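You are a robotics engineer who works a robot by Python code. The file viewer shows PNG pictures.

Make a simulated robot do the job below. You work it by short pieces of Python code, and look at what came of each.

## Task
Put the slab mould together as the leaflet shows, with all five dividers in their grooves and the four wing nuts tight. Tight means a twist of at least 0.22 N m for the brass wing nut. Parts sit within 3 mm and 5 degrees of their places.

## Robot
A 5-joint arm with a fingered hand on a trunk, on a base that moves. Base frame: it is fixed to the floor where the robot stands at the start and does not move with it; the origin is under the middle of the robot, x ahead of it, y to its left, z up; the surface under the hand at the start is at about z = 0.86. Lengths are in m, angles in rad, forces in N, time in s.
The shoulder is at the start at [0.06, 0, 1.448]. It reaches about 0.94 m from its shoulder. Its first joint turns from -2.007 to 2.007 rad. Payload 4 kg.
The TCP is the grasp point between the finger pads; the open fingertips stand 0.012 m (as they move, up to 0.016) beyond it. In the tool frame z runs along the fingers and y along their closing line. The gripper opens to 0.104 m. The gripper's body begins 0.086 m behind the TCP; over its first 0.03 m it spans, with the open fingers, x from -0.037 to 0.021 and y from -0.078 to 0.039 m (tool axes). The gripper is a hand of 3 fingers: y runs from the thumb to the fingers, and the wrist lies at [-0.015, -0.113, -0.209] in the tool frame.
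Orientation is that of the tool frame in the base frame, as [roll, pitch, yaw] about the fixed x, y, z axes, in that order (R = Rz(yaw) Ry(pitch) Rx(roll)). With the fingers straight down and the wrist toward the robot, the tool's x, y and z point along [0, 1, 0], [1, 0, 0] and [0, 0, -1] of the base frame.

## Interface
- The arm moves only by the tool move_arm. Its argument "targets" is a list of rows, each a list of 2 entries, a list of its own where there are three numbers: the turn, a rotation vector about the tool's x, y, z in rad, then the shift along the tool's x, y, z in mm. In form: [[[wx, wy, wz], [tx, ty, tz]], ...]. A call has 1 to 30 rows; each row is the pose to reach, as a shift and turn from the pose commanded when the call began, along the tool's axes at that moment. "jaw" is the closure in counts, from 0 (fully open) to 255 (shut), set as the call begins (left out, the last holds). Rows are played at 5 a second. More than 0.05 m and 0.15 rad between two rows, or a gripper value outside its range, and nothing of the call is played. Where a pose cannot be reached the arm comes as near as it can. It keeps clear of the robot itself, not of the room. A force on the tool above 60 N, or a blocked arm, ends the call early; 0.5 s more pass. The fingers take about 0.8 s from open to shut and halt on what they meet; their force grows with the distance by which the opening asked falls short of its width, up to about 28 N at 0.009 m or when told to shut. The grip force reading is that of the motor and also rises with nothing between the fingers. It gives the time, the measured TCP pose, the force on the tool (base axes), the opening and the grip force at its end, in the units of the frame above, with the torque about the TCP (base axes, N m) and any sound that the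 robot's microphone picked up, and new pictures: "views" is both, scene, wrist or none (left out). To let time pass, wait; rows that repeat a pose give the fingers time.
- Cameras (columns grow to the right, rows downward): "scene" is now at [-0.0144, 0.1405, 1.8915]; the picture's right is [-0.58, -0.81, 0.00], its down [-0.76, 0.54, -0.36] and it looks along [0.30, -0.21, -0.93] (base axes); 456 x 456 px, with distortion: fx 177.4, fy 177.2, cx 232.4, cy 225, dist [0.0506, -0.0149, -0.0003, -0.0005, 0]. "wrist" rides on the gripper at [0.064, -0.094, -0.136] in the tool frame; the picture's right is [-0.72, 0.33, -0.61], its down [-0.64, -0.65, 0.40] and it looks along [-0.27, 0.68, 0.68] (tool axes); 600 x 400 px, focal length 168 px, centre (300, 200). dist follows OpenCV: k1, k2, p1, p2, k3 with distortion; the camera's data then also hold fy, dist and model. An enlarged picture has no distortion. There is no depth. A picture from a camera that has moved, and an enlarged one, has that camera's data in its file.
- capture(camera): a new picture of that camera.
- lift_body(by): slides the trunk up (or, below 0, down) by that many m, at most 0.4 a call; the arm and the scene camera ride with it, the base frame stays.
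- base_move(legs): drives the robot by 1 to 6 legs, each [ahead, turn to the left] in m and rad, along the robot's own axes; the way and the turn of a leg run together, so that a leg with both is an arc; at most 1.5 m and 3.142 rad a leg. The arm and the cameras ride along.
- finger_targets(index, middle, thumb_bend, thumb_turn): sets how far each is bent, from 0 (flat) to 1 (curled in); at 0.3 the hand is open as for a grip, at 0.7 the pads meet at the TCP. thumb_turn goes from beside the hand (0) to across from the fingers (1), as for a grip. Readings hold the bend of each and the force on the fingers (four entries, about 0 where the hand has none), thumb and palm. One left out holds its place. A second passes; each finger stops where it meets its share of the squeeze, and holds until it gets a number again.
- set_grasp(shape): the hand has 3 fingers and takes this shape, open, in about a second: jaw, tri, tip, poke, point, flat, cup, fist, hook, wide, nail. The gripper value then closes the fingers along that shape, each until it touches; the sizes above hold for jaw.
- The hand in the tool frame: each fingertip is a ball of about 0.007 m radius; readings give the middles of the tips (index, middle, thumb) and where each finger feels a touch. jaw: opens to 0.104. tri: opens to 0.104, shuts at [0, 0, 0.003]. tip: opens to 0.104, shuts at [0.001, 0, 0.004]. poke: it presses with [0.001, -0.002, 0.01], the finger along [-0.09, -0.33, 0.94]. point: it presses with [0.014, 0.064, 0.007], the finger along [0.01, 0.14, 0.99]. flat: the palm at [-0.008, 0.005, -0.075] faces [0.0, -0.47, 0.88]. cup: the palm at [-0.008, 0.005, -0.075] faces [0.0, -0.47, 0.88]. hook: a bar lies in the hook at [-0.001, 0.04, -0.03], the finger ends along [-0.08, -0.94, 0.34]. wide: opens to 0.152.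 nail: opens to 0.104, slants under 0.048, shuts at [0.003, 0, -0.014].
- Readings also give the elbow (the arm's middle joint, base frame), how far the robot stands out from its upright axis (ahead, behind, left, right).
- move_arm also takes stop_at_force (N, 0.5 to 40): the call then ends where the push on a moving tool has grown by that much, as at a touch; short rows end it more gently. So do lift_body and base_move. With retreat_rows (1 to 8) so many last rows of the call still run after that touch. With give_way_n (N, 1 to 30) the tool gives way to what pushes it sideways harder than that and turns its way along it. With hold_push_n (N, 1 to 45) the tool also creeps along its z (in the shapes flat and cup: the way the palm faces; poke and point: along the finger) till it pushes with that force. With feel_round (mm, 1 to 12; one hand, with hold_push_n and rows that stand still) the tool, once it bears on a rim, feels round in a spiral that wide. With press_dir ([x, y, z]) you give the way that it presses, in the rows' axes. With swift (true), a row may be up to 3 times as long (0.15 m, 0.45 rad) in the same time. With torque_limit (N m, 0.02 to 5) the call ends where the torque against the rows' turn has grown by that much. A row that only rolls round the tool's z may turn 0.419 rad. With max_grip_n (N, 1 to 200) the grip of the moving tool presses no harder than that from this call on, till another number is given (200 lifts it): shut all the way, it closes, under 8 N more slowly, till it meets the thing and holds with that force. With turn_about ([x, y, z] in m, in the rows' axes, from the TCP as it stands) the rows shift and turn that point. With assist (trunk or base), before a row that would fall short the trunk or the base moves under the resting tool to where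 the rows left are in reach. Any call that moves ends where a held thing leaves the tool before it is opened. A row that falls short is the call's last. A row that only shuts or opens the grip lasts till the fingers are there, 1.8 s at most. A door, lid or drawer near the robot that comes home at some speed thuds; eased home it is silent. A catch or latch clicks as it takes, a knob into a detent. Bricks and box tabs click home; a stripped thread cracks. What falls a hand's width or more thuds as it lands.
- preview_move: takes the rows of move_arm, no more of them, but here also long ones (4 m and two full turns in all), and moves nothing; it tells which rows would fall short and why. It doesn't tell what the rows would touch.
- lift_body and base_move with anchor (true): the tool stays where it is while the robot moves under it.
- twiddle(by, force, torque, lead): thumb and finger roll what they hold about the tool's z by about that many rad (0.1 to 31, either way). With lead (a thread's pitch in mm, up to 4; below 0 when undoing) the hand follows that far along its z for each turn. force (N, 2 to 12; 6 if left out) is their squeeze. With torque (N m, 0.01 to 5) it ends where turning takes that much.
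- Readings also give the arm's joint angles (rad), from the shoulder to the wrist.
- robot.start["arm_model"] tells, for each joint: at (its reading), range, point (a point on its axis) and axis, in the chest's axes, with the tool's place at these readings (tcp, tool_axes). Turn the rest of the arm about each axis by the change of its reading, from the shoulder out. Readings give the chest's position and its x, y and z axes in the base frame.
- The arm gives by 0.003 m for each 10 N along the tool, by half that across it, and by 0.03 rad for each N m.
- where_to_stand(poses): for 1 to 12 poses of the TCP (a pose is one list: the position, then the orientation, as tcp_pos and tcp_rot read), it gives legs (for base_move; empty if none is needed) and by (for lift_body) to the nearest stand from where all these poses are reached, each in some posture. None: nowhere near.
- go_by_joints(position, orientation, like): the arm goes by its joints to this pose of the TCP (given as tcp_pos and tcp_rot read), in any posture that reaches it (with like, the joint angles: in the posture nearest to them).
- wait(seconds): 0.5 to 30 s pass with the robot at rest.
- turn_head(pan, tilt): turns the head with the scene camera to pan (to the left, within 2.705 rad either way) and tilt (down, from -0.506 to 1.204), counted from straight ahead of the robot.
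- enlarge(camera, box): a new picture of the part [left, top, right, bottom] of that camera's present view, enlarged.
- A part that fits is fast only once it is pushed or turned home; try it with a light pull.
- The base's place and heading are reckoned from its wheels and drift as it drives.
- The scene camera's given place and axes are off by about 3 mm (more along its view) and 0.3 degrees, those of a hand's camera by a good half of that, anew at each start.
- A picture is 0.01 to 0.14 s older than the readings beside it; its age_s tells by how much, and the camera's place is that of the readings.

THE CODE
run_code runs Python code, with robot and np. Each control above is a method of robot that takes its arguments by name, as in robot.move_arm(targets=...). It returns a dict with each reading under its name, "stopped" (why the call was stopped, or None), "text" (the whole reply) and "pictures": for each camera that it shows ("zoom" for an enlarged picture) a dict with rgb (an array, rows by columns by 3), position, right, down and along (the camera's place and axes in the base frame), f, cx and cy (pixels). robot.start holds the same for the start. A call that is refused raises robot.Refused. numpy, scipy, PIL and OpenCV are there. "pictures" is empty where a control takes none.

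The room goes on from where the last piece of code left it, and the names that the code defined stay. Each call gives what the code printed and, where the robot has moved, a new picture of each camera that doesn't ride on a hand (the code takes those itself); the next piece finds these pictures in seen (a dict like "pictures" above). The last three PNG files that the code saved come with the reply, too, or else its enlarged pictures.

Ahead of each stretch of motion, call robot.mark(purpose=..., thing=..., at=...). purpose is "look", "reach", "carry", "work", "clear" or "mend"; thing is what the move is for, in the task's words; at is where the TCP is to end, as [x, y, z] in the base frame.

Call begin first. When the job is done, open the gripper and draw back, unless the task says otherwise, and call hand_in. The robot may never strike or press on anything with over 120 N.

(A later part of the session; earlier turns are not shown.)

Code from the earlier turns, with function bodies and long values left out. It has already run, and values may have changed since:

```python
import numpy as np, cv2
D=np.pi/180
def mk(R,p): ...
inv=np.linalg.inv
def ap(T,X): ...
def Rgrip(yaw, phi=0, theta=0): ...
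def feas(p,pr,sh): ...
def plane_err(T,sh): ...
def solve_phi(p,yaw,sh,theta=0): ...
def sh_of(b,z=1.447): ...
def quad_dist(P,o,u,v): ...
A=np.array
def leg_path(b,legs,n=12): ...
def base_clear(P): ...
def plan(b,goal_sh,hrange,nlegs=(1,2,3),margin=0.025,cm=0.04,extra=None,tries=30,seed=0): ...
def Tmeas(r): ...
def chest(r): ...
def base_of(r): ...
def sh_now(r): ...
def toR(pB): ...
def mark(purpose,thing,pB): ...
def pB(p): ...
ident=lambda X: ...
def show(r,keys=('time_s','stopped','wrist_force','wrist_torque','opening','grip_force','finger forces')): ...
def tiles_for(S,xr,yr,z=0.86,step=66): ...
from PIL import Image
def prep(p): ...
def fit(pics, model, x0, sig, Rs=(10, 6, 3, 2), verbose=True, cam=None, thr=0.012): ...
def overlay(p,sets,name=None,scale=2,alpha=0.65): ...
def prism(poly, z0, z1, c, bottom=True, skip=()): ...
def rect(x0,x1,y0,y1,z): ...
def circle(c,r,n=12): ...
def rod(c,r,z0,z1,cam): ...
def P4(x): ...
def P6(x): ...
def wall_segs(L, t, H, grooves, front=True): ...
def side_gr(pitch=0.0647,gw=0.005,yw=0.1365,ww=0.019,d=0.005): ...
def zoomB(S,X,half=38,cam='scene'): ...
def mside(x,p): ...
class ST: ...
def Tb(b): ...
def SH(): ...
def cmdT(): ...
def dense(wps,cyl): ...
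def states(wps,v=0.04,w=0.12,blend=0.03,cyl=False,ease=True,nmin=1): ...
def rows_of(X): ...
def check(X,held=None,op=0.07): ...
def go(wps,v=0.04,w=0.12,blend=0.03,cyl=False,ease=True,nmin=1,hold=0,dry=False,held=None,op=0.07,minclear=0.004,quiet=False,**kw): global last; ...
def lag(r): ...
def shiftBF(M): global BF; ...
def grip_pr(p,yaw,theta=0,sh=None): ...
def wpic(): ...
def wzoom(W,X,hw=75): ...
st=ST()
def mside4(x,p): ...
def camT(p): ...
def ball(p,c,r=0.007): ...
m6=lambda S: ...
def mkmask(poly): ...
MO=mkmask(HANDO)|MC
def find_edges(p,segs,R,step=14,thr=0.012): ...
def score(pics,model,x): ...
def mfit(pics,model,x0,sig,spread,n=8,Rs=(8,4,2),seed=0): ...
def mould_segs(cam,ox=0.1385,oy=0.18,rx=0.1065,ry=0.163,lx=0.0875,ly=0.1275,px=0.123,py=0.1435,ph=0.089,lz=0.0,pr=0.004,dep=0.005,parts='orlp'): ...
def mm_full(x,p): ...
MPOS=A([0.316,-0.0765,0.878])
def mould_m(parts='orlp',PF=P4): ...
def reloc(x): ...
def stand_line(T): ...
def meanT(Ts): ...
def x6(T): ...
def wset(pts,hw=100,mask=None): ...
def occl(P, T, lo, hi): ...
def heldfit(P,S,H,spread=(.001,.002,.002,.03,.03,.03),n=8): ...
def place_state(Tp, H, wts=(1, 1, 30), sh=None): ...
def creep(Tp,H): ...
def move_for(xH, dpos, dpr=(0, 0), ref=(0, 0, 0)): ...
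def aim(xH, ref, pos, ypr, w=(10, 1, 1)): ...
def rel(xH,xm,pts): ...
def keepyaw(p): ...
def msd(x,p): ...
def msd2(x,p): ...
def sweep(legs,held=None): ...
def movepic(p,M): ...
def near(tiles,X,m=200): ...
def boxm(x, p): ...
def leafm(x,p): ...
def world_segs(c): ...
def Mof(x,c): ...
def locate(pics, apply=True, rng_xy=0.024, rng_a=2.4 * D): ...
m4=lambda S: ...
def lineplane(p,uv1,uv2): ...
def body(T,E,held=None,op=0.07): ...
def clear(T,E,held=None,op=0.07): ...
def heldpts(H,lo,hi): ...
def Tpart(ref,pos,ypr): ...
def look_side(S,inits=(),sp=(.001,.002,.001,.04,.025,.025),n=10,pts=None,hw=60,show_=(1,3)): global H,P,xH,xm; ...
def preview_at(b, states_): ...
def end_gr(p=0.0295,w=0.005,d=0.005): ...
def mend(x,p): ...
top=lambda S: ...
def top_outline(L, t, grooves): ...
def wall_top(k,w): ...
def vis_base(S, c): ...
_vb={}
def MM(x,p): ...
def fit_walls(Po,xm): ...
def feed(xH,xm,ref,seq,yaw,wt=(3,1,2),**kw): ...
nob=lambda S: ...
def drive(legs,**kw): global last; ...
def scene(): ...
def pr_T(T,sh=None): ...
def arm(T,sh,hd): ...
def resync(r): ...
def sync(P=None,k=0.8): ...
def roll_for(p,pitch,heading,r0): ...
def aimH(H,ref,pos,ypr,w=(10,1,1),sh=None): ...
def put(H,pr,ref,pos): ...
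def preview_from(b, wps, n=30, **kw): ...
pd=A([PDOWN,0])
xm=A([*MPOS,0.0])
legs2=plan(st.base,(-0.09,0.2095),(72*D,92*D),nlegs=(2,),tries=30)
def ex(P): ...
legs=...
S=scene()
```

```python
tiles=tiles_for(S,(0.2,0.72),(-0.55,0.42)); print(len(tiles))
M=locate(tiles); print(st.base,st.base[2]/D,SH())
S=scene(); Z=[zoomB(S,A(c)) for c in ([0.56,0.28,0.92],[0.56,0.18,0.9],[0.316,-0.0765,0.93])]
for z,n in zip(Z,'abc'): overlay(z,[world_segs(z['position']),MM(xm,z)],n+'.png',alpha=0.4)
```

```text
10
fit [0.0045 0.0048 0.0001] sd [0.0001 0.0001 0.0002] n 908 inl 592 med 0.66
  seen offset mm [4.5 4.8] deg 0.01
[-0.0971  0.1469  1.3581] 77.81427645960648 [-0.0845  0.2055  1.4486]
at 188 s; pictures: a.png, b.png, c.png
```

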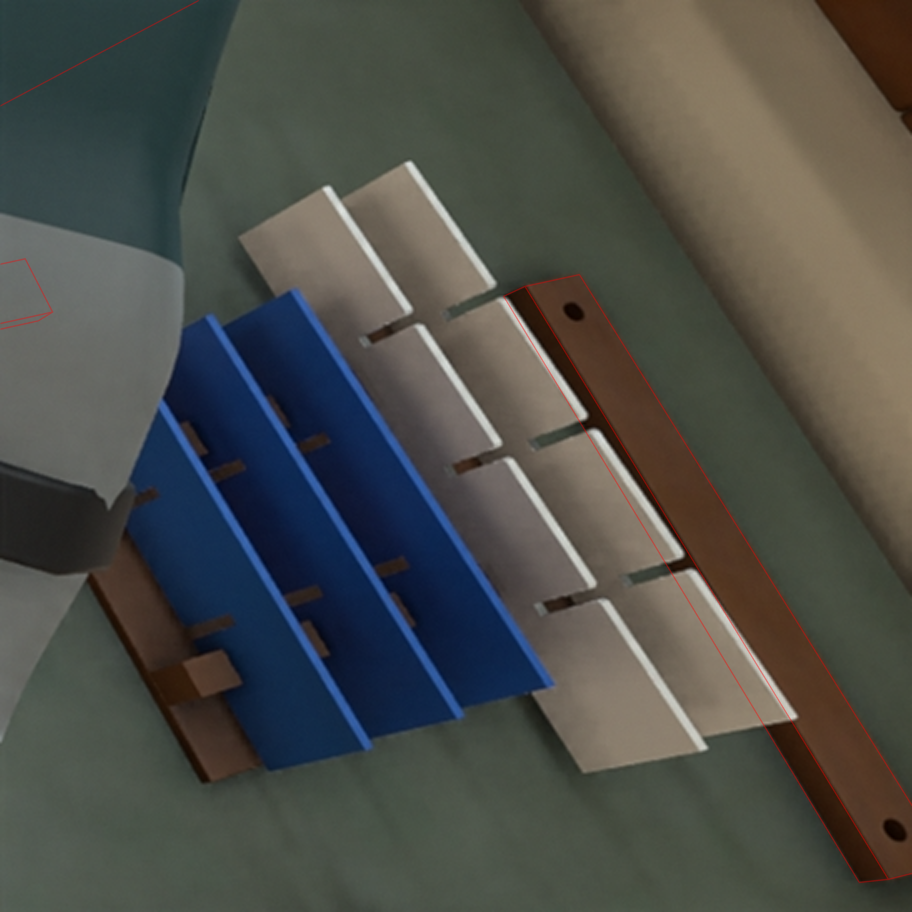

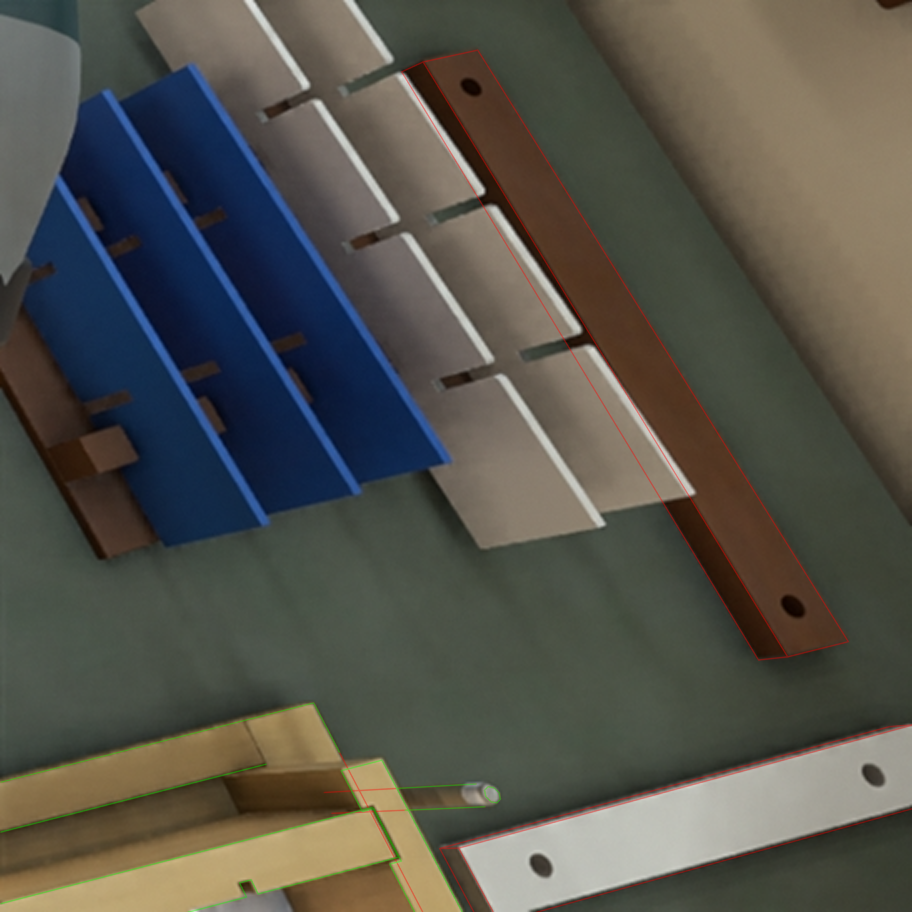

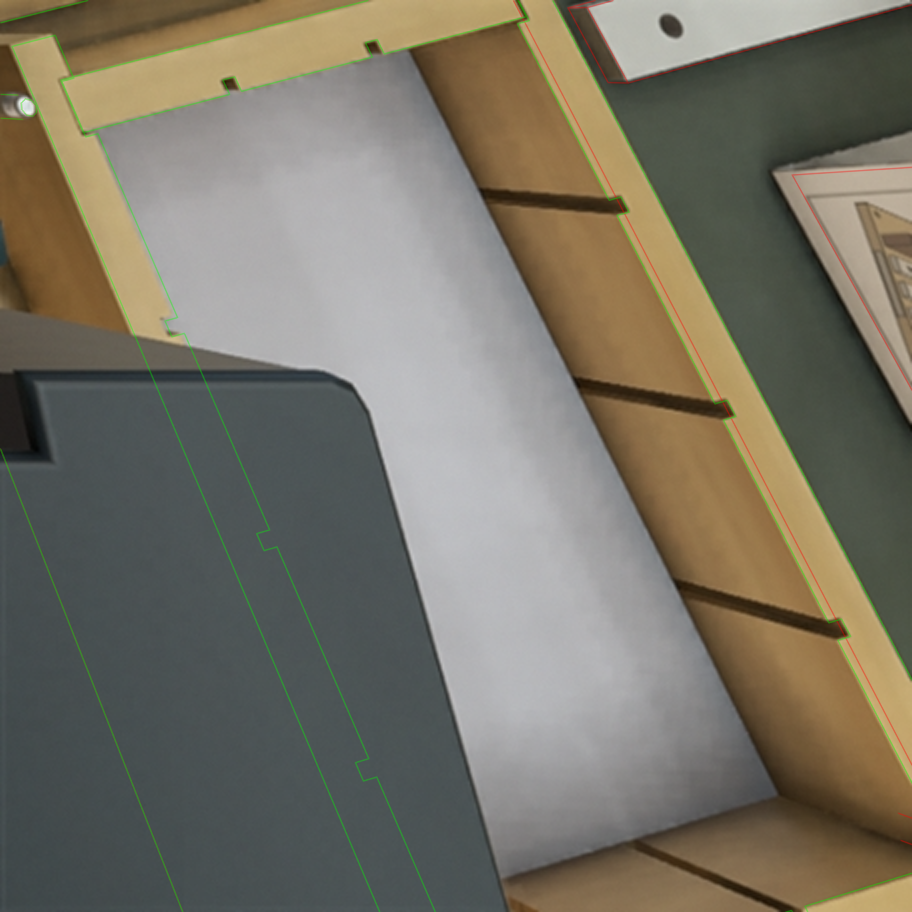

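```python
src='''
def plate(L,t,Hh,slots,sw,sd,up=True,bottom=True,zcut=None):
    # origin top centre; camera on the -x side
    S=[]; x=-t/2; ys=[-L/2]+[y+e*sw/2 for y in slots for e in(-1,1)]+[L/2]; zc=-Hh if zcut is None else zcut
    for a,b in zip(ys[0::2],ys[1::2]):
        if up: S+=[[[x,a,0],[x,b,0]],[[-x,a,0],[-x,b,0]]]
        elif bottom: S.append([[x,a,-Hh],[x,b,-Hh]])
    if up and bottom: S.append([[x,-L/2,-Hh],[x,L/2,-Hh]])
    if not up: S+=[[[x,-L/2,0],[x,L/2,0]],[[-x,-L/2,0],[-x,L/2,0]]]
    for y in(-L/2,L/2): S+=[[[x,y,0],[x,y,zc]],[[x,y,0],[-x,y,0]]]
    for y in slots:
        z0,z1=(0,-sd) if up else (-Hh+sd,zc)
        if not up and zc>z0-0.002: continue
        for e in(-1,1): S.append([[x,y+e*sw/2,z0],[x,y+e*sw/2,z1]])
        zz=z1 if up else z0; S.append([[x,y-sw/2,zz],[x,y+sw/2,zz]])
    return A(S,float)
'''
exec(src); open('lib14.py','w').write(src)
def rackm(x,p):
    T=P4(x[:4]); S=[]
    for i in range(5):
        Ti=T@mk(np.eye(3),[x[4]*(i-3),0,0])
        S.append(ap(Ti,plate(x[5],0.004,0.06,[-0.065,0,0.065],0.006,0.03,True,False,-0.035) if i>2 else plate(x[6],0.004,0.06,[-0.03,0.03],0.006,0.03,False,False,-0.04)))
    return np.vstack(S)
xr=mfit(Z[:2],rackm,[0.561,0.277,0.938,4.6*D,0.0452,0.266,0.186],[.01,.01,.002,.03,.001,.002,.002],[.002,.002,0,.01,0,0,0],n=8)
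print(xr[3]/D)
overlay(Z[0],[rackm(xr,Z[0])],'a.png',alpha=0.5);
```

```text
scores [356, 356, 356, 356, 356, 356, 356, 356]
fit [0.5601 0.2773 0.9385 0.0731 0.0451 0.2666 0.1855] sd [0.0015 0.0002 0.0017 0.0009 0.0001 0.0007 0.0005] n 442 inl 428 med 0.25
4.188119683899258
at 188 s; pictures: a.png
```

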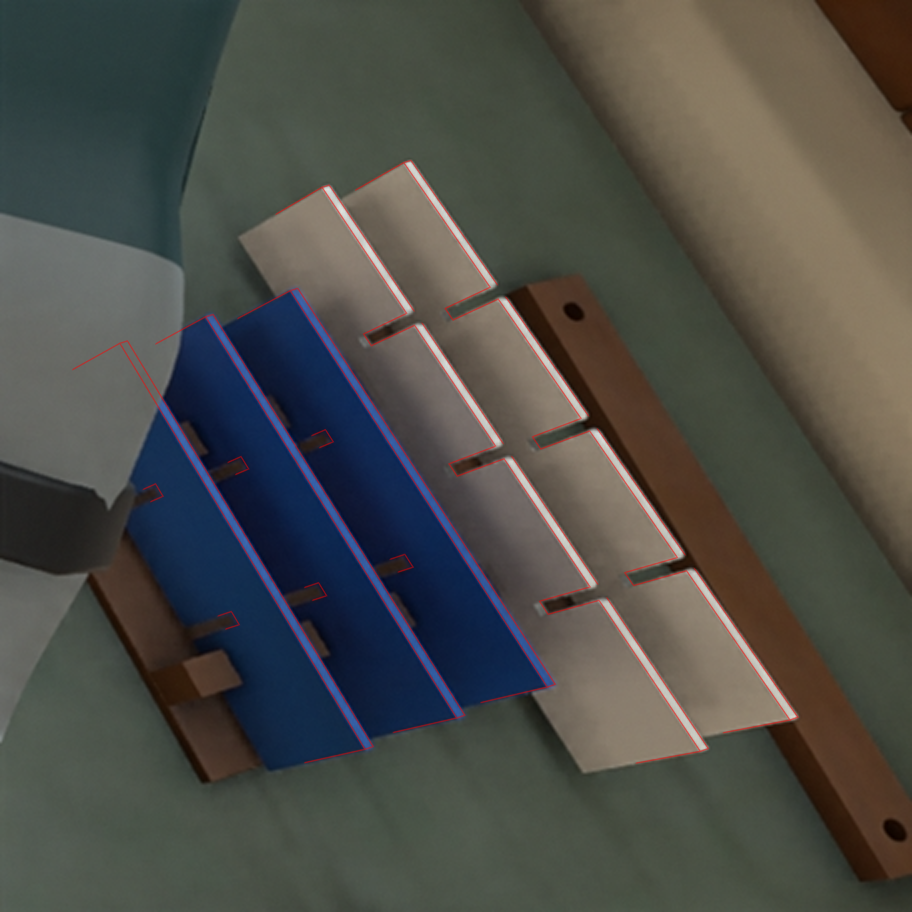

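```python
Tw1=P4(xr[:4]); g=ap(Tw1,[0,-0.0055,0.032])
pr,phi=grip_pr(g,xr[3]); print(g,pr,phi/D)
mark('reach','white divider',g-[0,0,0.039])
r=go([(A([0.33,0.36,1.07]),pd),(g+[-0.02,0,0.03],pr),(g,pr)],v=0.045,blend=0.05,op=0.02,jaw=206)
WH=plate(0.2665,0.004,0.066,[-0.065,0,0.065],0.006,0.033)
P=wset([ap(Tw1,q) for q in[(0,0.12,-0.02),(0,0.05,-0.02),(0,-0.05,-0.02),(0,-0.12,-0.02)]],hw=60,mask=MO)
for i,n in zip((0,1,4),'abc'): overlay(P[i],[rackm(xr,P[0]),ap(Tw1,WH)],n+'.png',alpha=0.4)
```

```text
[0.5605 0.2719 0.9705] [2.4959 0.0071] 0.24547413075722735
rows 15 Lmax 0.598 qmin [ 0.32  0.82  1.3  -0.7  -0.  ] qmax [ 1.28  1.37  2.35 -0.17  0.01] {}
tcp [0.5615 0.2719 0.9718] rpy [0.29 0.15 4.16] base [-0.0968  0.147 ] 77.81 chest z 1.4486 {'time_s': 192.5, 'stopped': None, 'wrist_force': [0.4, -0.7, 0.1], 'wrist_torque': [0.02, 0.01, 0.05], 'opening': 0.0193, 'grip_force': 0.0, 'finger forces': [0.0, 0.0, 0.1, 0.0, 0.0, 0.0]}
   joints allow a turn about the tool's z of : [0.0, 0.0]
  meas-cmd mm [1.  0.1 1.3] deg [ 0.03  0.15 -0.02] q [ 1.279  1.372  1.297 -0.171  0.005]
at 193 s; pictures: scene, a.png, b.png, c.png
```

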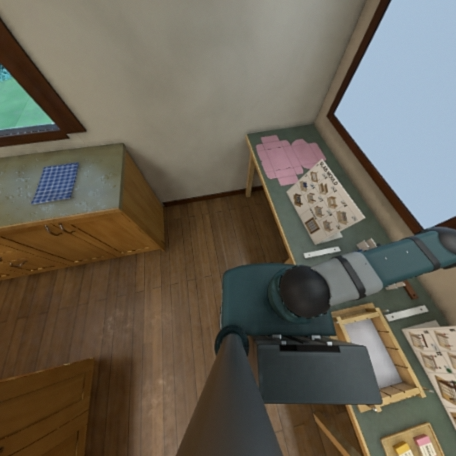

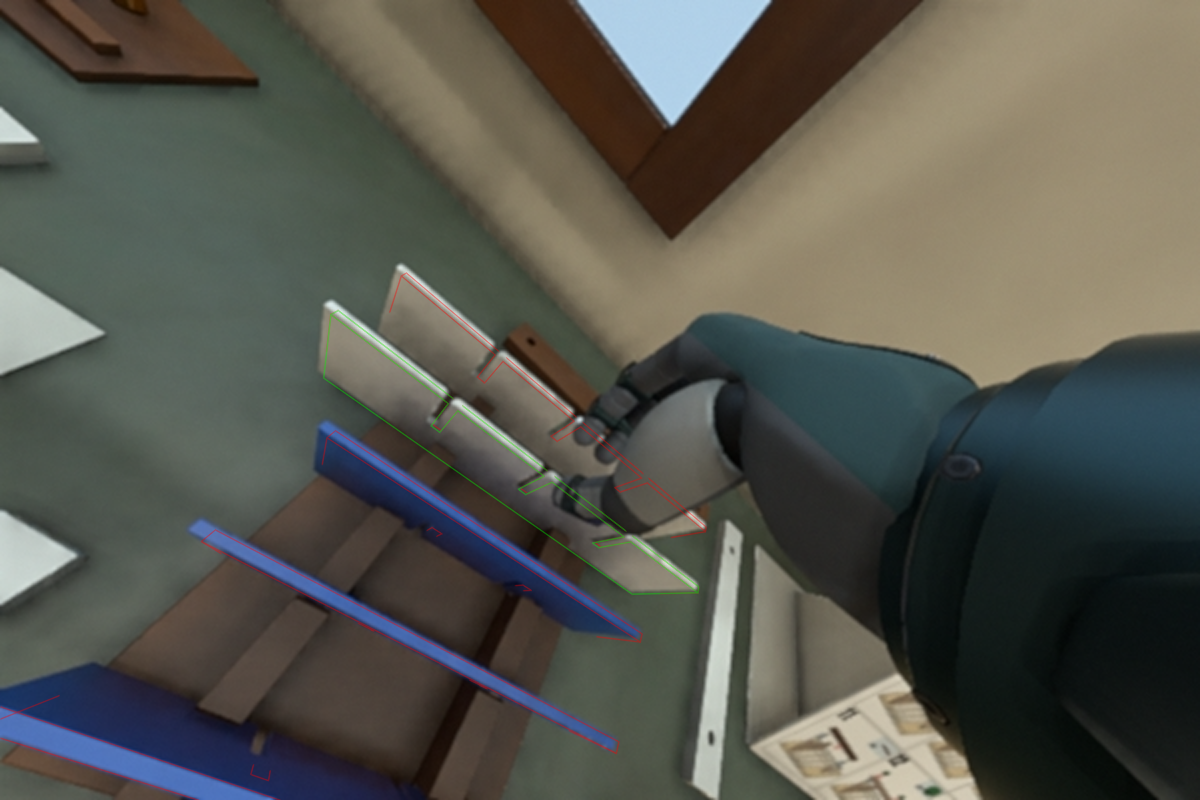

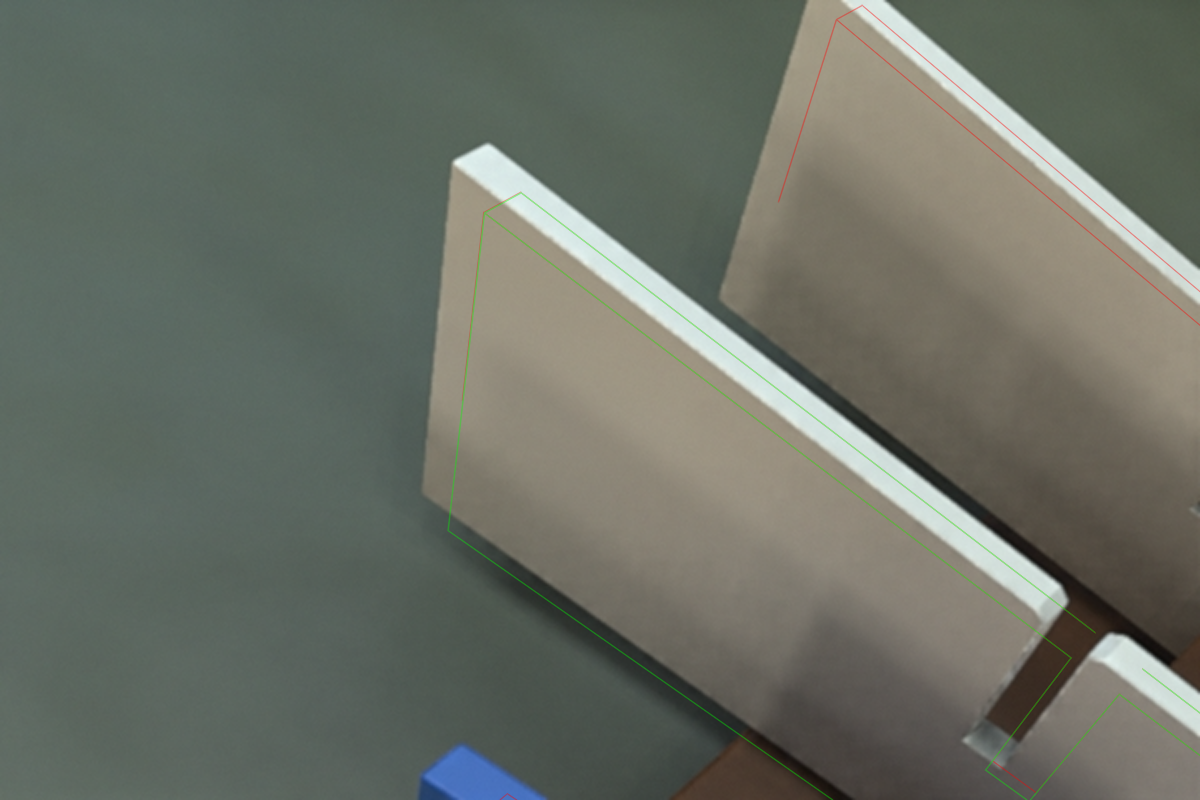

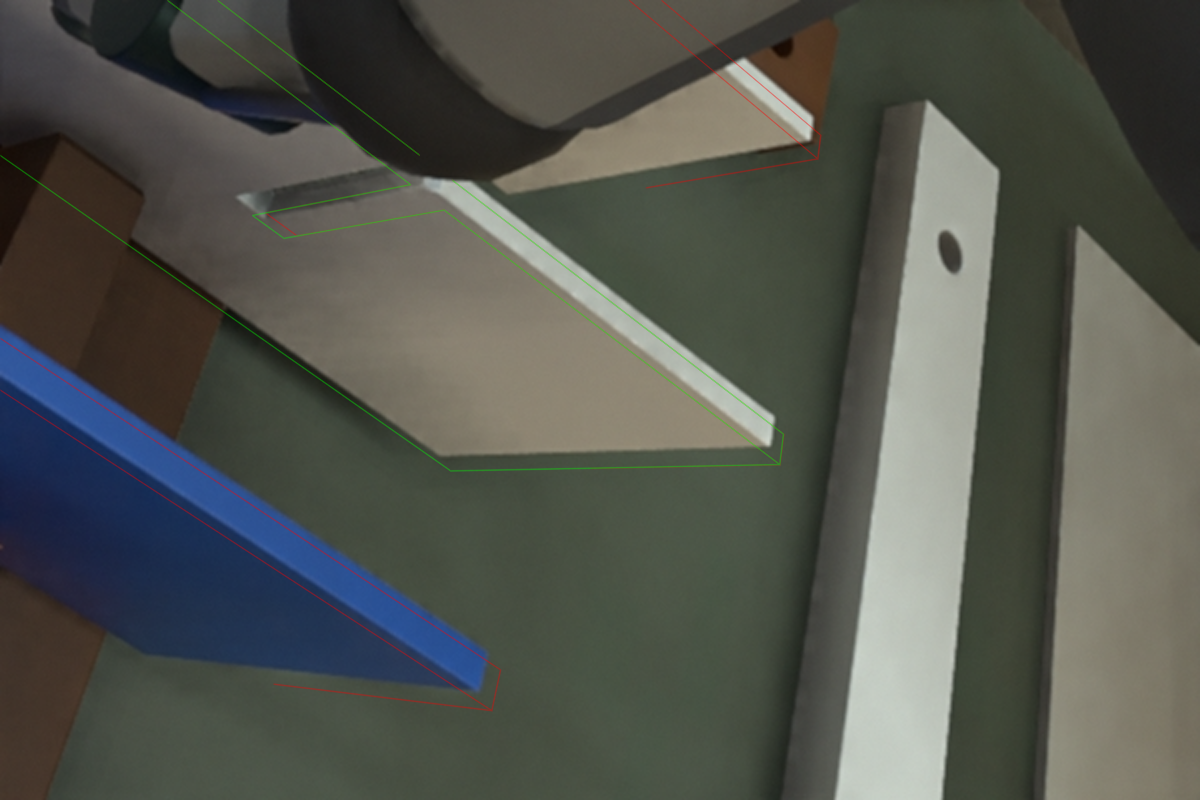

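```python
xr2=mfit(P[:1],rackm,xr,[.01,.01,.005,.03,.0005,.0005,.0005],[.002,.002,.001,.005,0,0,0],n=8)
xr2=fit(P,rackm,xr2,[.01,.01,.005,.03,.001,.001,.001],(8,4,2))
def wfull(x,p): return ap(P6(x[:6]),plate(x[6],x[7],x[8],[-0.065,0,0.065],x[9],x[10]))
xw=fit(P,wfull,np.r_[xr2[:4],0,0,xr2[5],0.004,0.066,0.006,0.033],[.01,.01,.005,.03,.005,.01,.002,.001,.005,.002,.005],(12,6,3,2))
print((xw*1000).round(2))
for i,n in zip((1,3,4),'abc'): overlay(P[i],[rackm(xr2,P[0]),wfull(xw,0)],n+'.png',alpha=0.4)
```

```text
scores [94, 94, 94, 84, 84, 60, 41, 40]
fit [0.5599 0.2817 0.9416 0.0704 0.0449 0.2666 0.1856] sd [0.0004 0.0004 0.0008 0.0013 0.0002 0.0005 0.0005] n 130 inl 124 med 0.33
fit [0.5595 0.2822 0.9417 0.0699 0.0447 0.2643 0.1846] sd [0.0001 0.0001 0.0002 0.0002 0.0001 0.0003 0.0003] n 617 inl 572 med 0.29
fit [0.5607 0.2817 0.9397 0.0699 0.0004 0.0006 0.2671 0.0042 0.066  0.0046 0.0342] sd [0.0002 0.0001 0.0003 0.0005 0.0009 0.0024 0.0004 0.     0.0004 0.0001 0.0003] n 386 inl 377 med 0.10
[560.73 281.67 939.72  69.87   0.36   0.63 267.13   4.23  66.01   4.63  34.15]
at 193 s; pictures: a.png, b.png, c.png
```

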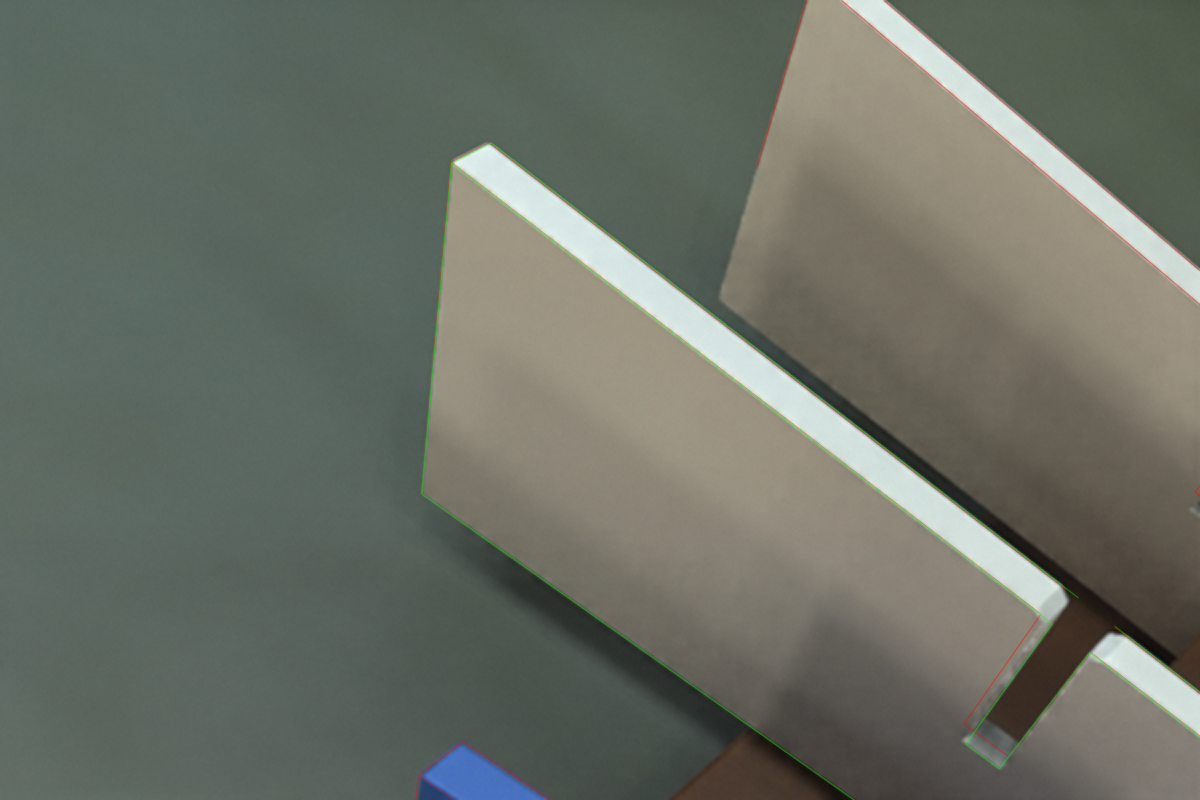

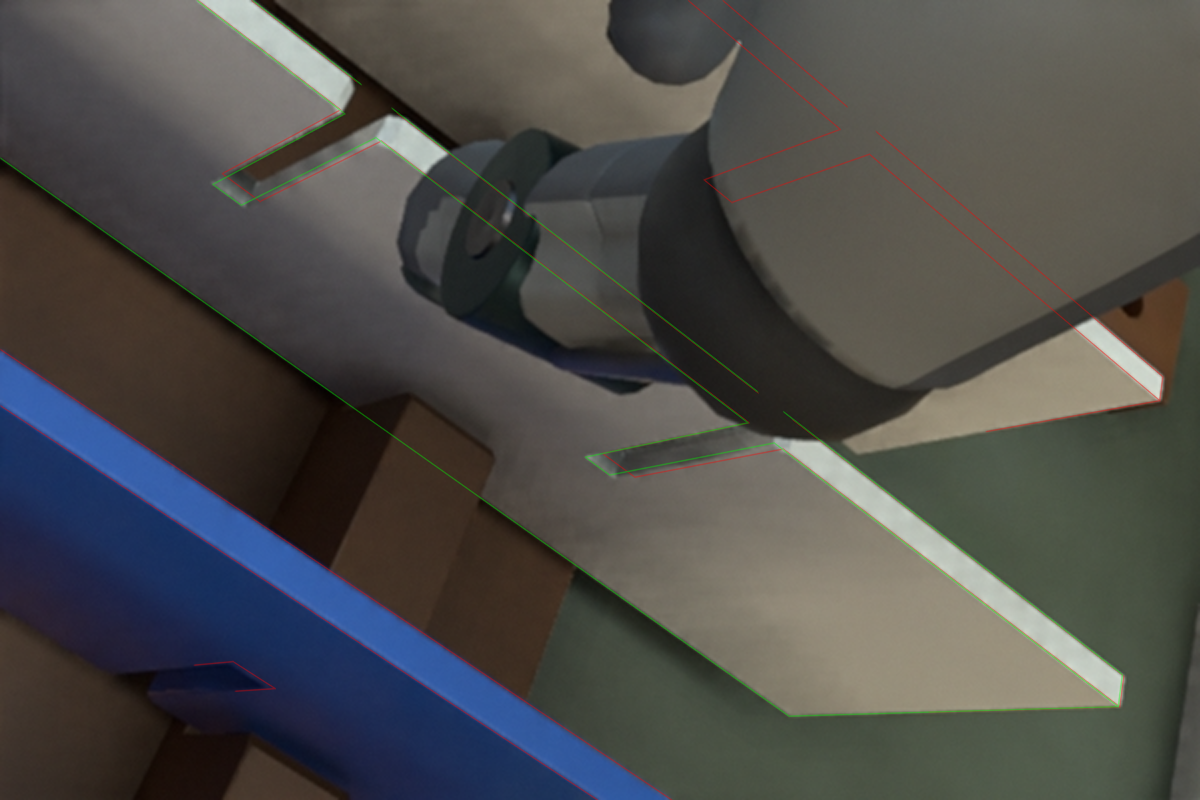

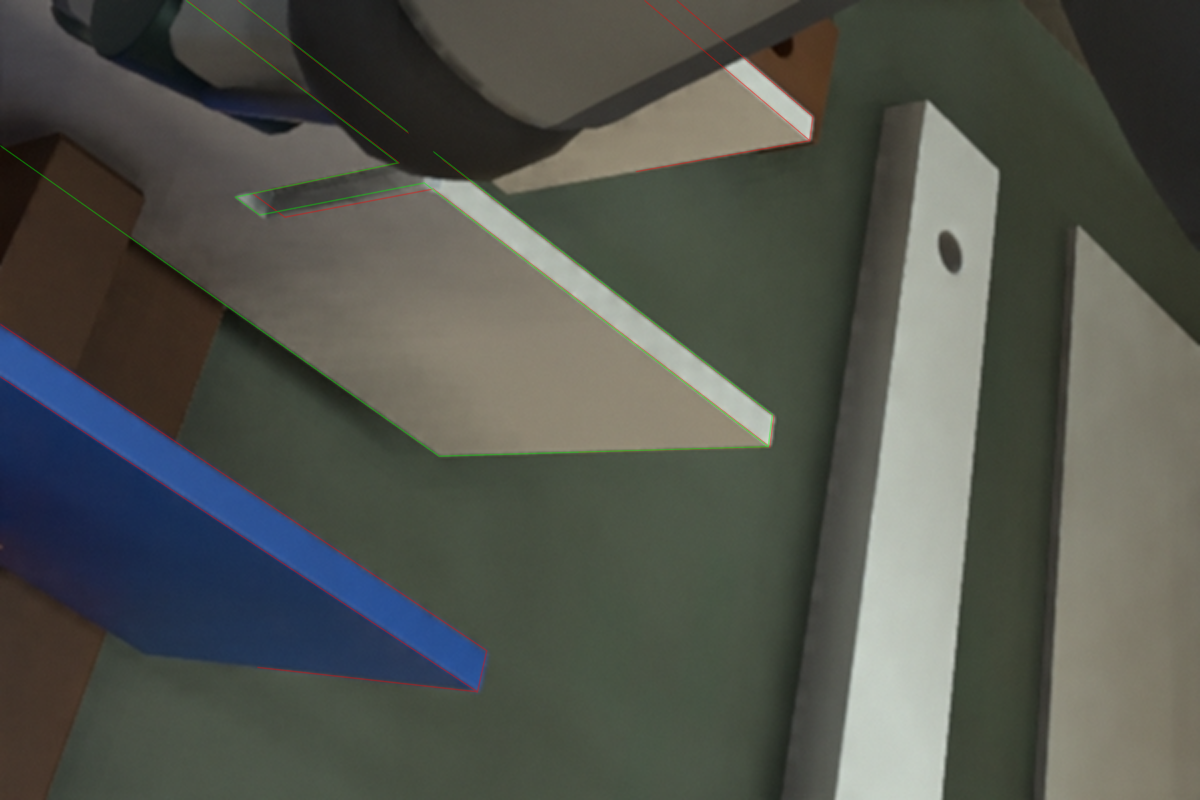

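```python
WH=plate(0.2667,0.0041,0.0659,[-0.065,0,0.065],0.0046,0.0341)
RACK=xw[:4].copy(); Tw1=P4(xw[:4]); sync(P,0.6)
g=ap(Tw1,[0.0003,0.0055,-0.0075]); pr,phi=grip_pr(g,xw[3]); print(g,phi/D)
r=go([(g+[0,0,0.018],pr),(g,pr)],v=0.014,blend=0.006,op=0.02,stop_at_force=6)
r=go([(st.p,None)],jaw=255,max_grip_n=12,quiet=True); show(r); print(r['fingertips'])
H=inv(Tmeas(r))@Tw1
mark('carry','white divider',MPOS+[0.03,0,0.06])
r=go([(st.p+[0,0,0.04],None),(st.p+[0,0,0.085],None)],v=0.02,op=0.004,stop_at_force=6)
LOOK=[(0,0.115,-0.045),(0,0.04,-0.04),(0,-0.05,-0.04),(0,-0.115,-0.045)]; BOX=((-0.002,-0.1333,-0.066),(0.002,0.1333,0)); ENDS=[(0,0.1333,-0.0659),(0,0,-0.0659),(0,-0.1333,-0.0659)]
P=wset([ap(cmdT()@H,q) for q in LOOK],hw=60); xH,H=heldfit(P,WH,H,n=5)
overlay(P[0],[ap(P6(xH),WH)],'a.png',alpha=0.4);
```

```text
sync mm [1.1 0.5 0.9]
[0.5606 0.2872 0.9322] 1.3266206325494077
rows 5 Lmax 0.618 qmin [ 1.26  1.38  1.18 -0.17  0.01] qmax [ 1.27  1.49  1.28 -0.17  0.04] {}
tcp [0.5617 0.2886 0.9308] rpy [ 1.2  -0.09  4.28] base [-0.0968  0.1471] 77.81 chest z 1.4485 {'time_s': 194.6, 'stopped': None, 'wrist_force': [0.2, 0.3, 0.6], 'wrist_torque': [-0.01, 0.01, 0.01], 'opening': 0.0193, 'grip_force': 0.0, 'finger forces': [0.0, 0.0, 0.1, 0.0, 0.1, 0.0]}
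   joints allow a turn about the tool's z of : [0.0, 0.0]
  meas-cmd mm [ 1.   1.4 -1.4] deg [-0.12 -0.1   0.27] q [ 1.257  1.487  1.183 -0.176  0.033]
tcp [0.5618 0.2884 0.9308] rpy [ 1.2  -0.21  4.27] base [-0.0967  0.147 ] 77.81 chest z 1.4485 {'time_s': 195.9, 'stopped': None, 'wrist_force': [0.3, 0.1, 0.0], 'wrist_torque': [-0.03, -0.03, 0.02], 'opening': 0.0005, 'grip_force': 12.2, 'finger forces': [8.1, 3.3, 0.0, 0.1, 11.0, 0.0]}
   mean force : [0.19, -0.04, 0.18]
   touch : [[0.0057, 0.0003, 0.0044], [-0.0114, 0.0017, 0.0024], [0.0002, -0.0024, 0.0016]]
   joints allow a turn about the tool's z of : [0.0, 0.0]
[[0.0068, 0.0054, 0.0033], [-0.0111, 0.006, 0.0031], [-0.0001, -0.0088, 0.0018]]
rows 6 Lmax 0.614 qmin [ 1.26  1.25  1.21 -0.17  0.04] qmax [ 1.26  1.46  1.39 -0.15  0.04] {}
tcp [0.5623 0.2878 1.0156] rpy [ 1.2  -0.21  4.27] base [-0.0968  0.147 ] 77.81 chest z 1.4486 {'time_s': 199.7, 'stopped': None, 'wrist_force': [0.6, 0.3, -0.4], 'wrist_torque': [0.0, -0.05, 0.02], 'opening': 0.0012, 'grip_force': 11.9, 'finger forces': [7.8, 3.6, 0.1, 0.1, 11.1, 0.0]}
   touch : [[0.006, 0.0002, 0.0043], [-0.0114, 0.0011, 0.003], [-0.0005, -0.0025, 0.0029]]
   joints allow a turn about the tool's z of : [0.0, 0.0]
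  meas-cmd mm [ 1.7  0.6 -1.6] deg [-0.11 -0.21  0.27] q [ 1.257  1.251  1.395 -0.155  0.033]
scores [339, 326, 227, 62, 60]
fit [0.5615 0.2815 1.0257 0.0952 0.0159 0.0481] sd [0.0001 0.     0.0001 0.0007 0.001  0.0008] n 419 inl 406 med 0.18
  in-hand change mm [-0.  -0.7  0.7] deg [0.92 2.89 1.43]  part yaw,roll,pitch [5.46 0.91 2.76]
at 200 s; pictures: scene, a.png
```

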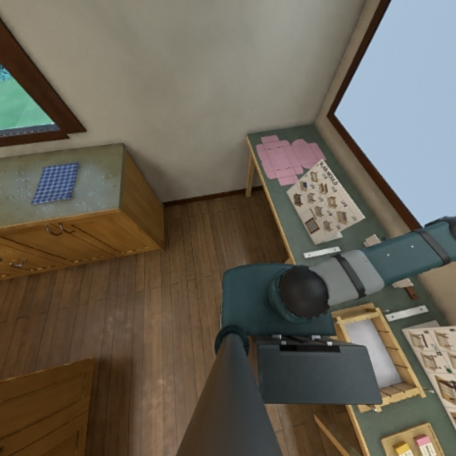

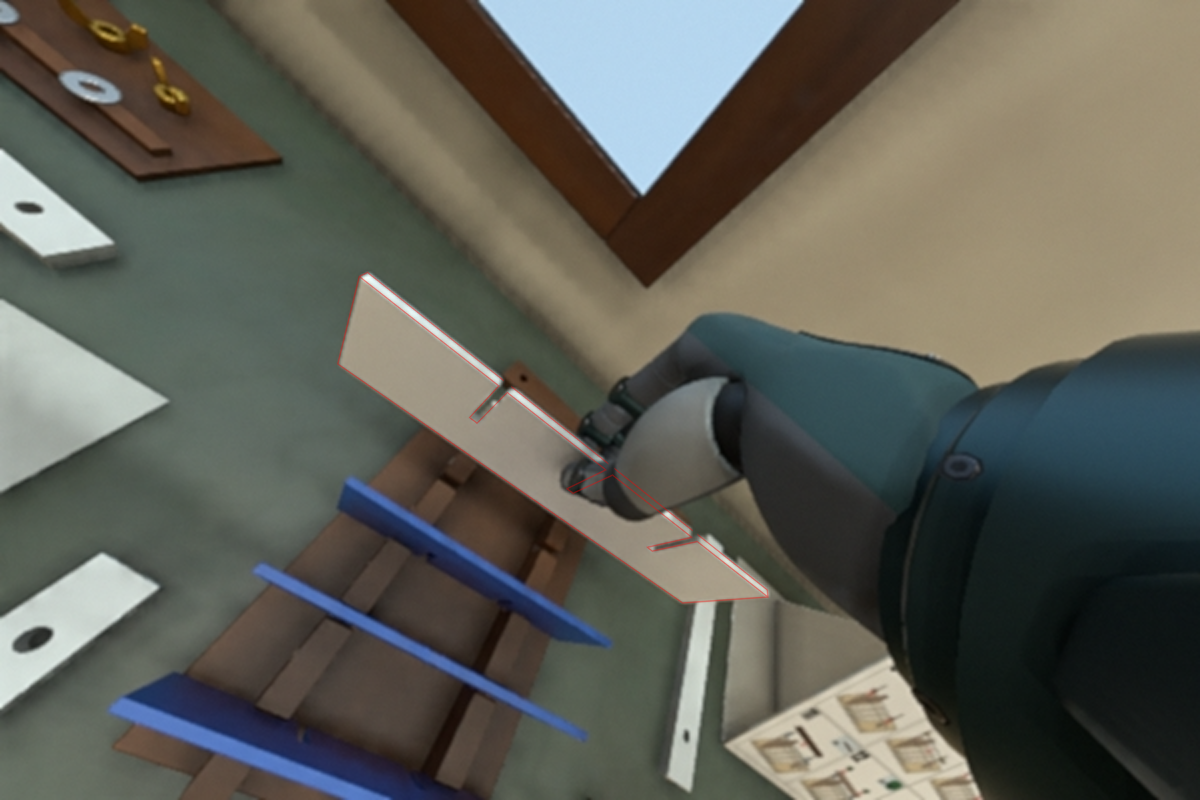

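```python
src='''
def at_base(b,f):
    b0,p0=st.base.copy(),st.p.copy()
    try: st.base=A(b,float); return f()
    finally: st.base,st.p=b0,p0
def to_now(b,p): return ap(Tb(st.base)@inv(Tb(b)),p)
'''
exec(src); open('lib15.py','w').write(src)
tgt=MPOS+[0.030,0,0]
Tp=Tpart((0,0,0),tgt+[0,0,0.066],(0,0,0)); d,lat=creep(Tp,H); print(d,lat)
b1=leg_path(st.base,[[d,0]],1)[-1]; print(b1,base_clear(A([b1])))
p1,pr1=at_base(b1,lambda:aimH(H,ENDS[1],tgt+[0,0,0.105],(0,0,0)))
pn=to_now(b1,p1); print(pn)
HP=heldpts(H,*BOX)
r=go([(st.p+[-0.02,0,0.025],None),(pn,pr1)],v=0.035,held=HP,op=0.004)
assert sweep([[d,0]],HP)>0.02
r=drive([[d,0]])
WT=WH
look_side(WH,show_=(0,1,4),n=4)
```

```text
-0.2903844149016905 -0.2846232196333771
[-0.1584 -0.1369  1.3581] (array([0.258]), array([0.1837]))
aim [ 0.3482 -0.0694  1.0392] [2.442 0.008] part ypr [-0. -0.  0.]
[0.4095 0.2144 1.0392]
rows 7 Lmax 0.569 qmin [ 1.26  1.02  1.45 -0.64  0.01] qmax [ 1.37  1.21  2.06 -0.17  0.04] {'mould leaflet': 0.093}
tcp [0.4098 0.2153 1.0395] rpy [ 0.46 -3.41 -1.13] base [-0.0969  0.1468] 77.81 chest z 1.4486 {'time_s': 201.4, 'stopped': None, 'wrist_force': [-0.2, -0.1, -0.7], 'wrist_torque': [0.0, 0.02, -0.01], 'opening': 0.0003, 'grip_force': 11.9, 'finger forces': [8.0, 3.2, 0.1, 0.0, 11.1, 0.1]}
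   touch : [[0.0059, 0.0005, 0.0036], [-0.0114, 0.0023, 0.0043], [-0.0009, -0.0038, 0.0029]]
   joints allow a turn about the tool's z of : [0.0, 0.0]
  meas-cmd mm [0.3 0.8 0.3] deg [ 0.14 -0.32  0.01] q [ 1.37   1.023  2.059 -0.648  0.01 ]
sweep {'mould leaflet': 0.126, 'splitter leaflet': 0.189, 'mailer leaflet': 0.475, 'wall': 0.299, 'frame': 0.313} hand ends [ 0.348 -0.069  1.039]
  odometry minus plan mm [1.4 4.2] deg -0.18
tcp [ 0.3478 -0.0693  1.0381] rpy [ 0.34 -3.36 -1.11] base [-0.1584 -0.1369] 77.81 chest z 1.4478 {'time_s': 204.0, 'stopped': None, 'wrist_force': [0.4, -0.1, 0.0], 'opening': 0.0, 'grip_force': 11.9}
   touch : [[0.0053, -0.0003, 0.004], [-0.0118, 0.0011, 0.0024], [0.0012, -0.0034, 0.0028]]
fit [ 0.3474 -0.0779  1.0471  0.0185  0.0183  0.0344] sd [0.0001 0.     0.0001 0.0004 0.0006 0.0007] n 431 inl 390 med 0.23
  in-hand change mm [ 1.1 -0.3 -1.4] deg [1.1  2.27 1.06]
fit [ 0.3153 -0.0739  0.8789 -0.0033] sd [0.0001 0.0001 0.0001 0.0006] n 186 inl 158 med 0.31
  rel mould mm [[27.0, 130.5, 104.8], [29.8, -2.7, 102.3], [32.7, -136.0, 99.9]] ypr [1.25 1.05 1.97]
at 204 s; pictures: scene, a.png, b.png, c.png
```

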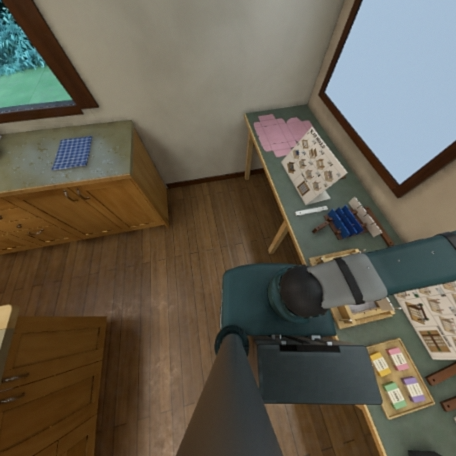

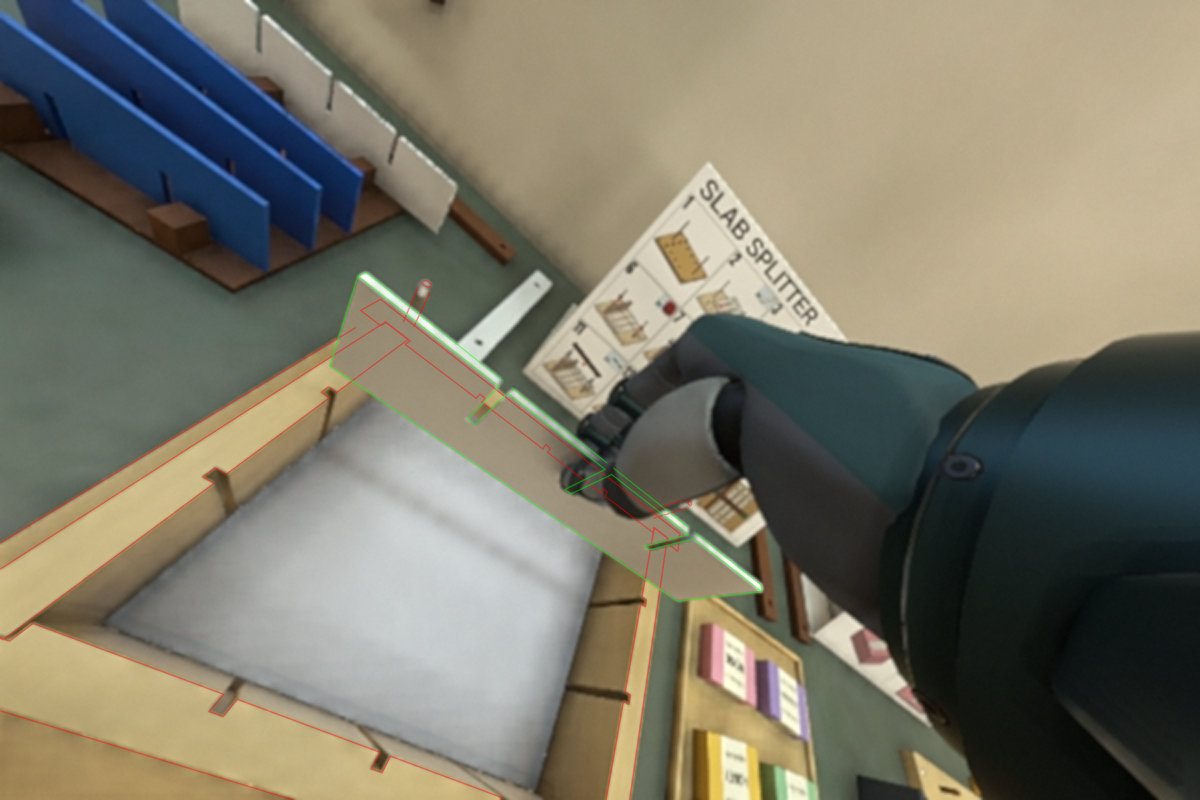

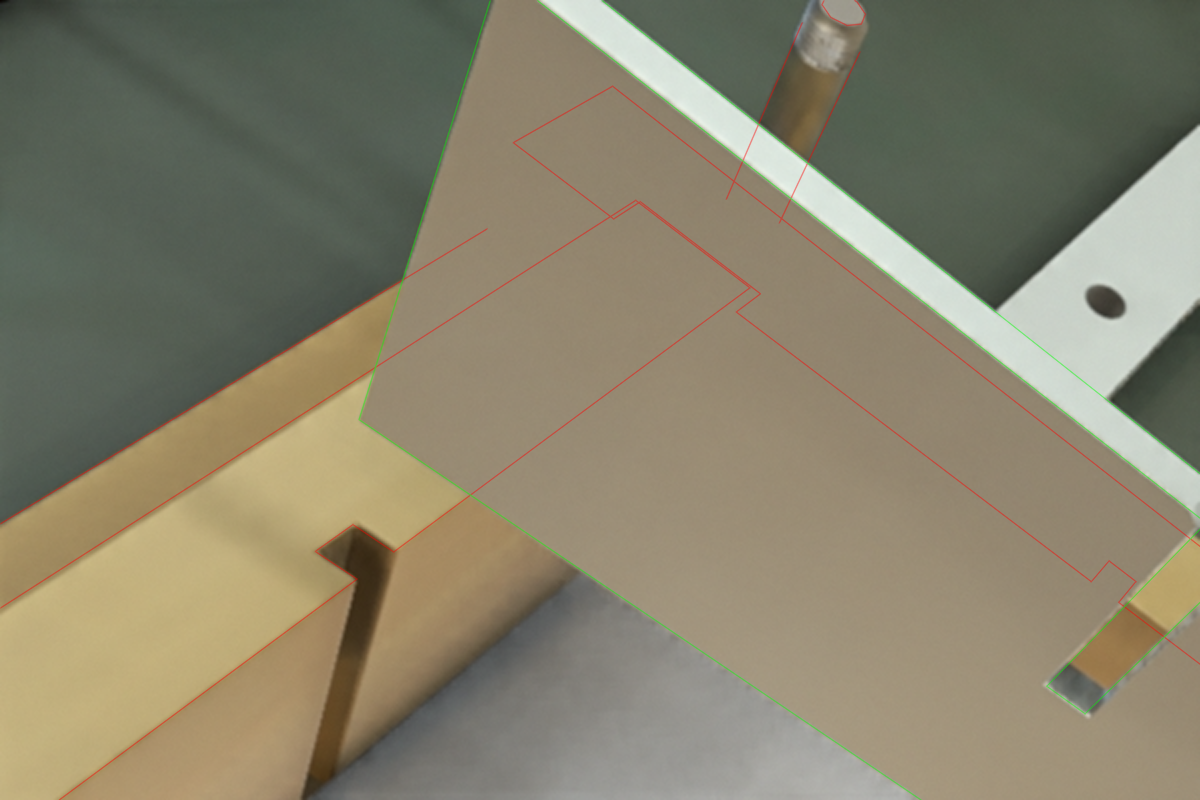

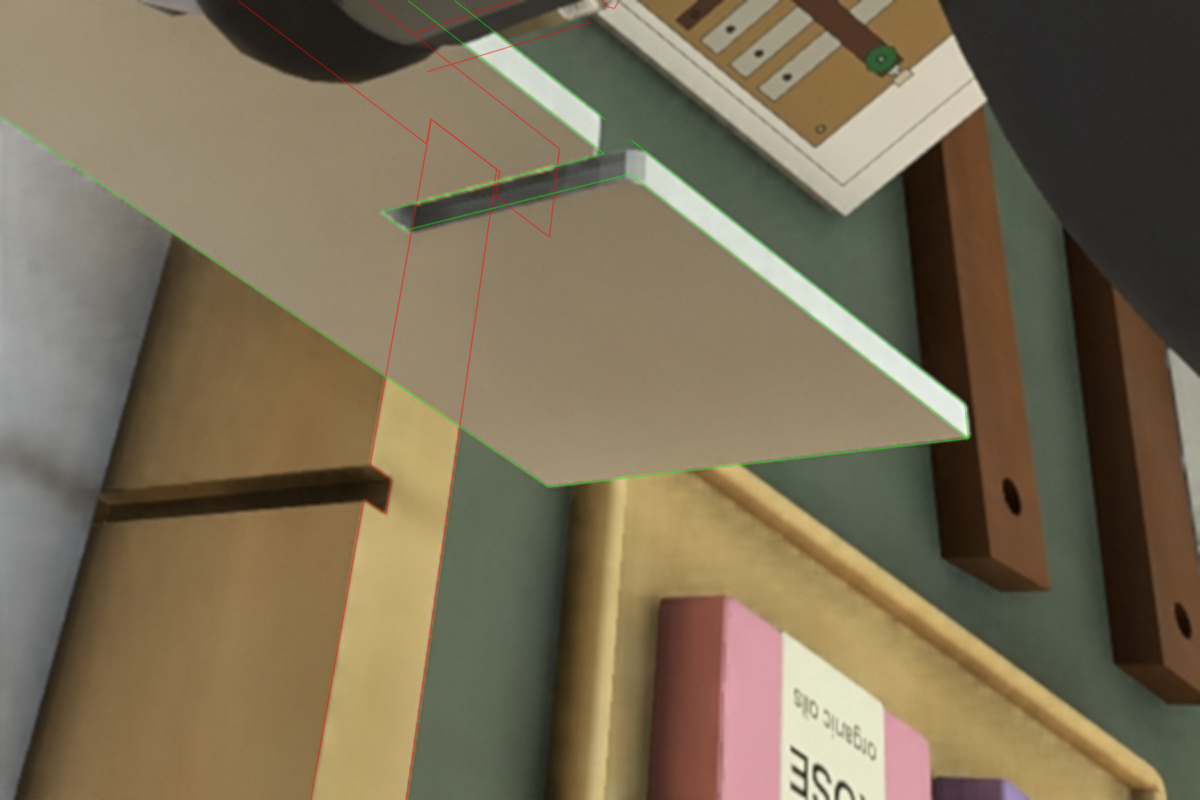

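```python
P2=wset([ap(P4(xm),q) for q in[(0.03,0.135,0.069),(-0.03,0.135,0.069),(0.03,-0.135,0.069),(-0.03,-0.135,0.069),(-0.095,0.06,0.069),(-0.095,-0.06,0.069)]],hw=50)
Po=occl(P2,P6(xH),*BOX); xm=fit_walls(Po,xm); _vb.clear(); rel(xH,xm,ENDS)
overlay(P2[1],[MM(xm,P2[0])],'a.png',alpha=0.4); overlay(P2[3],[MM(xm,P2[0])],'b.png',alpha=0.4)
for ypr in [(0,0,0),(0,0,-1)]: aim(xH,ENDS[2],ap(P4(xm),[0.03,-0.1333,0.072]),A(ypr)+[xm[3]/D,0,0],(6,0.1,2))
```

```text
fit [ 0.3155 -0.0739  0.8784 -0.0027  0.      0.     -0.      0.0002  0.0001  0.0003 -0.     -0.0007] sd [0.0006 0.0001 0.0003 0.0002 0.001  0.001  0.0006 0.0001 0.0006 0.     0.0006 0.0003] n 393 inl 378 med 0.20
  walls mm {'A': [97.0, -0.8, 69.2], 'B': [-97.2, -0.6, 69.2], 'L': [-0.2, 137.7, 69.2], 'R': [-0.0, -138.5, 69.2]}
  rel mould mm [[26.8, 130.5, 105.3], [29.6, -2.7, 102.9], [32.3, -136.0, 100.5]] ypr [1.21 1.05 1.97]
aim [ 0.3468 -0.0679  1.0135] [2.408 0.038] part ypr [-0.15  2.13 -0.  ]
aim [ 0.3457 -0.0679  1.0135] [2.39  0.038] part ypr [-0.15  2.12 -1.  ]
at 204 s; pictures: a.png, b.png
```

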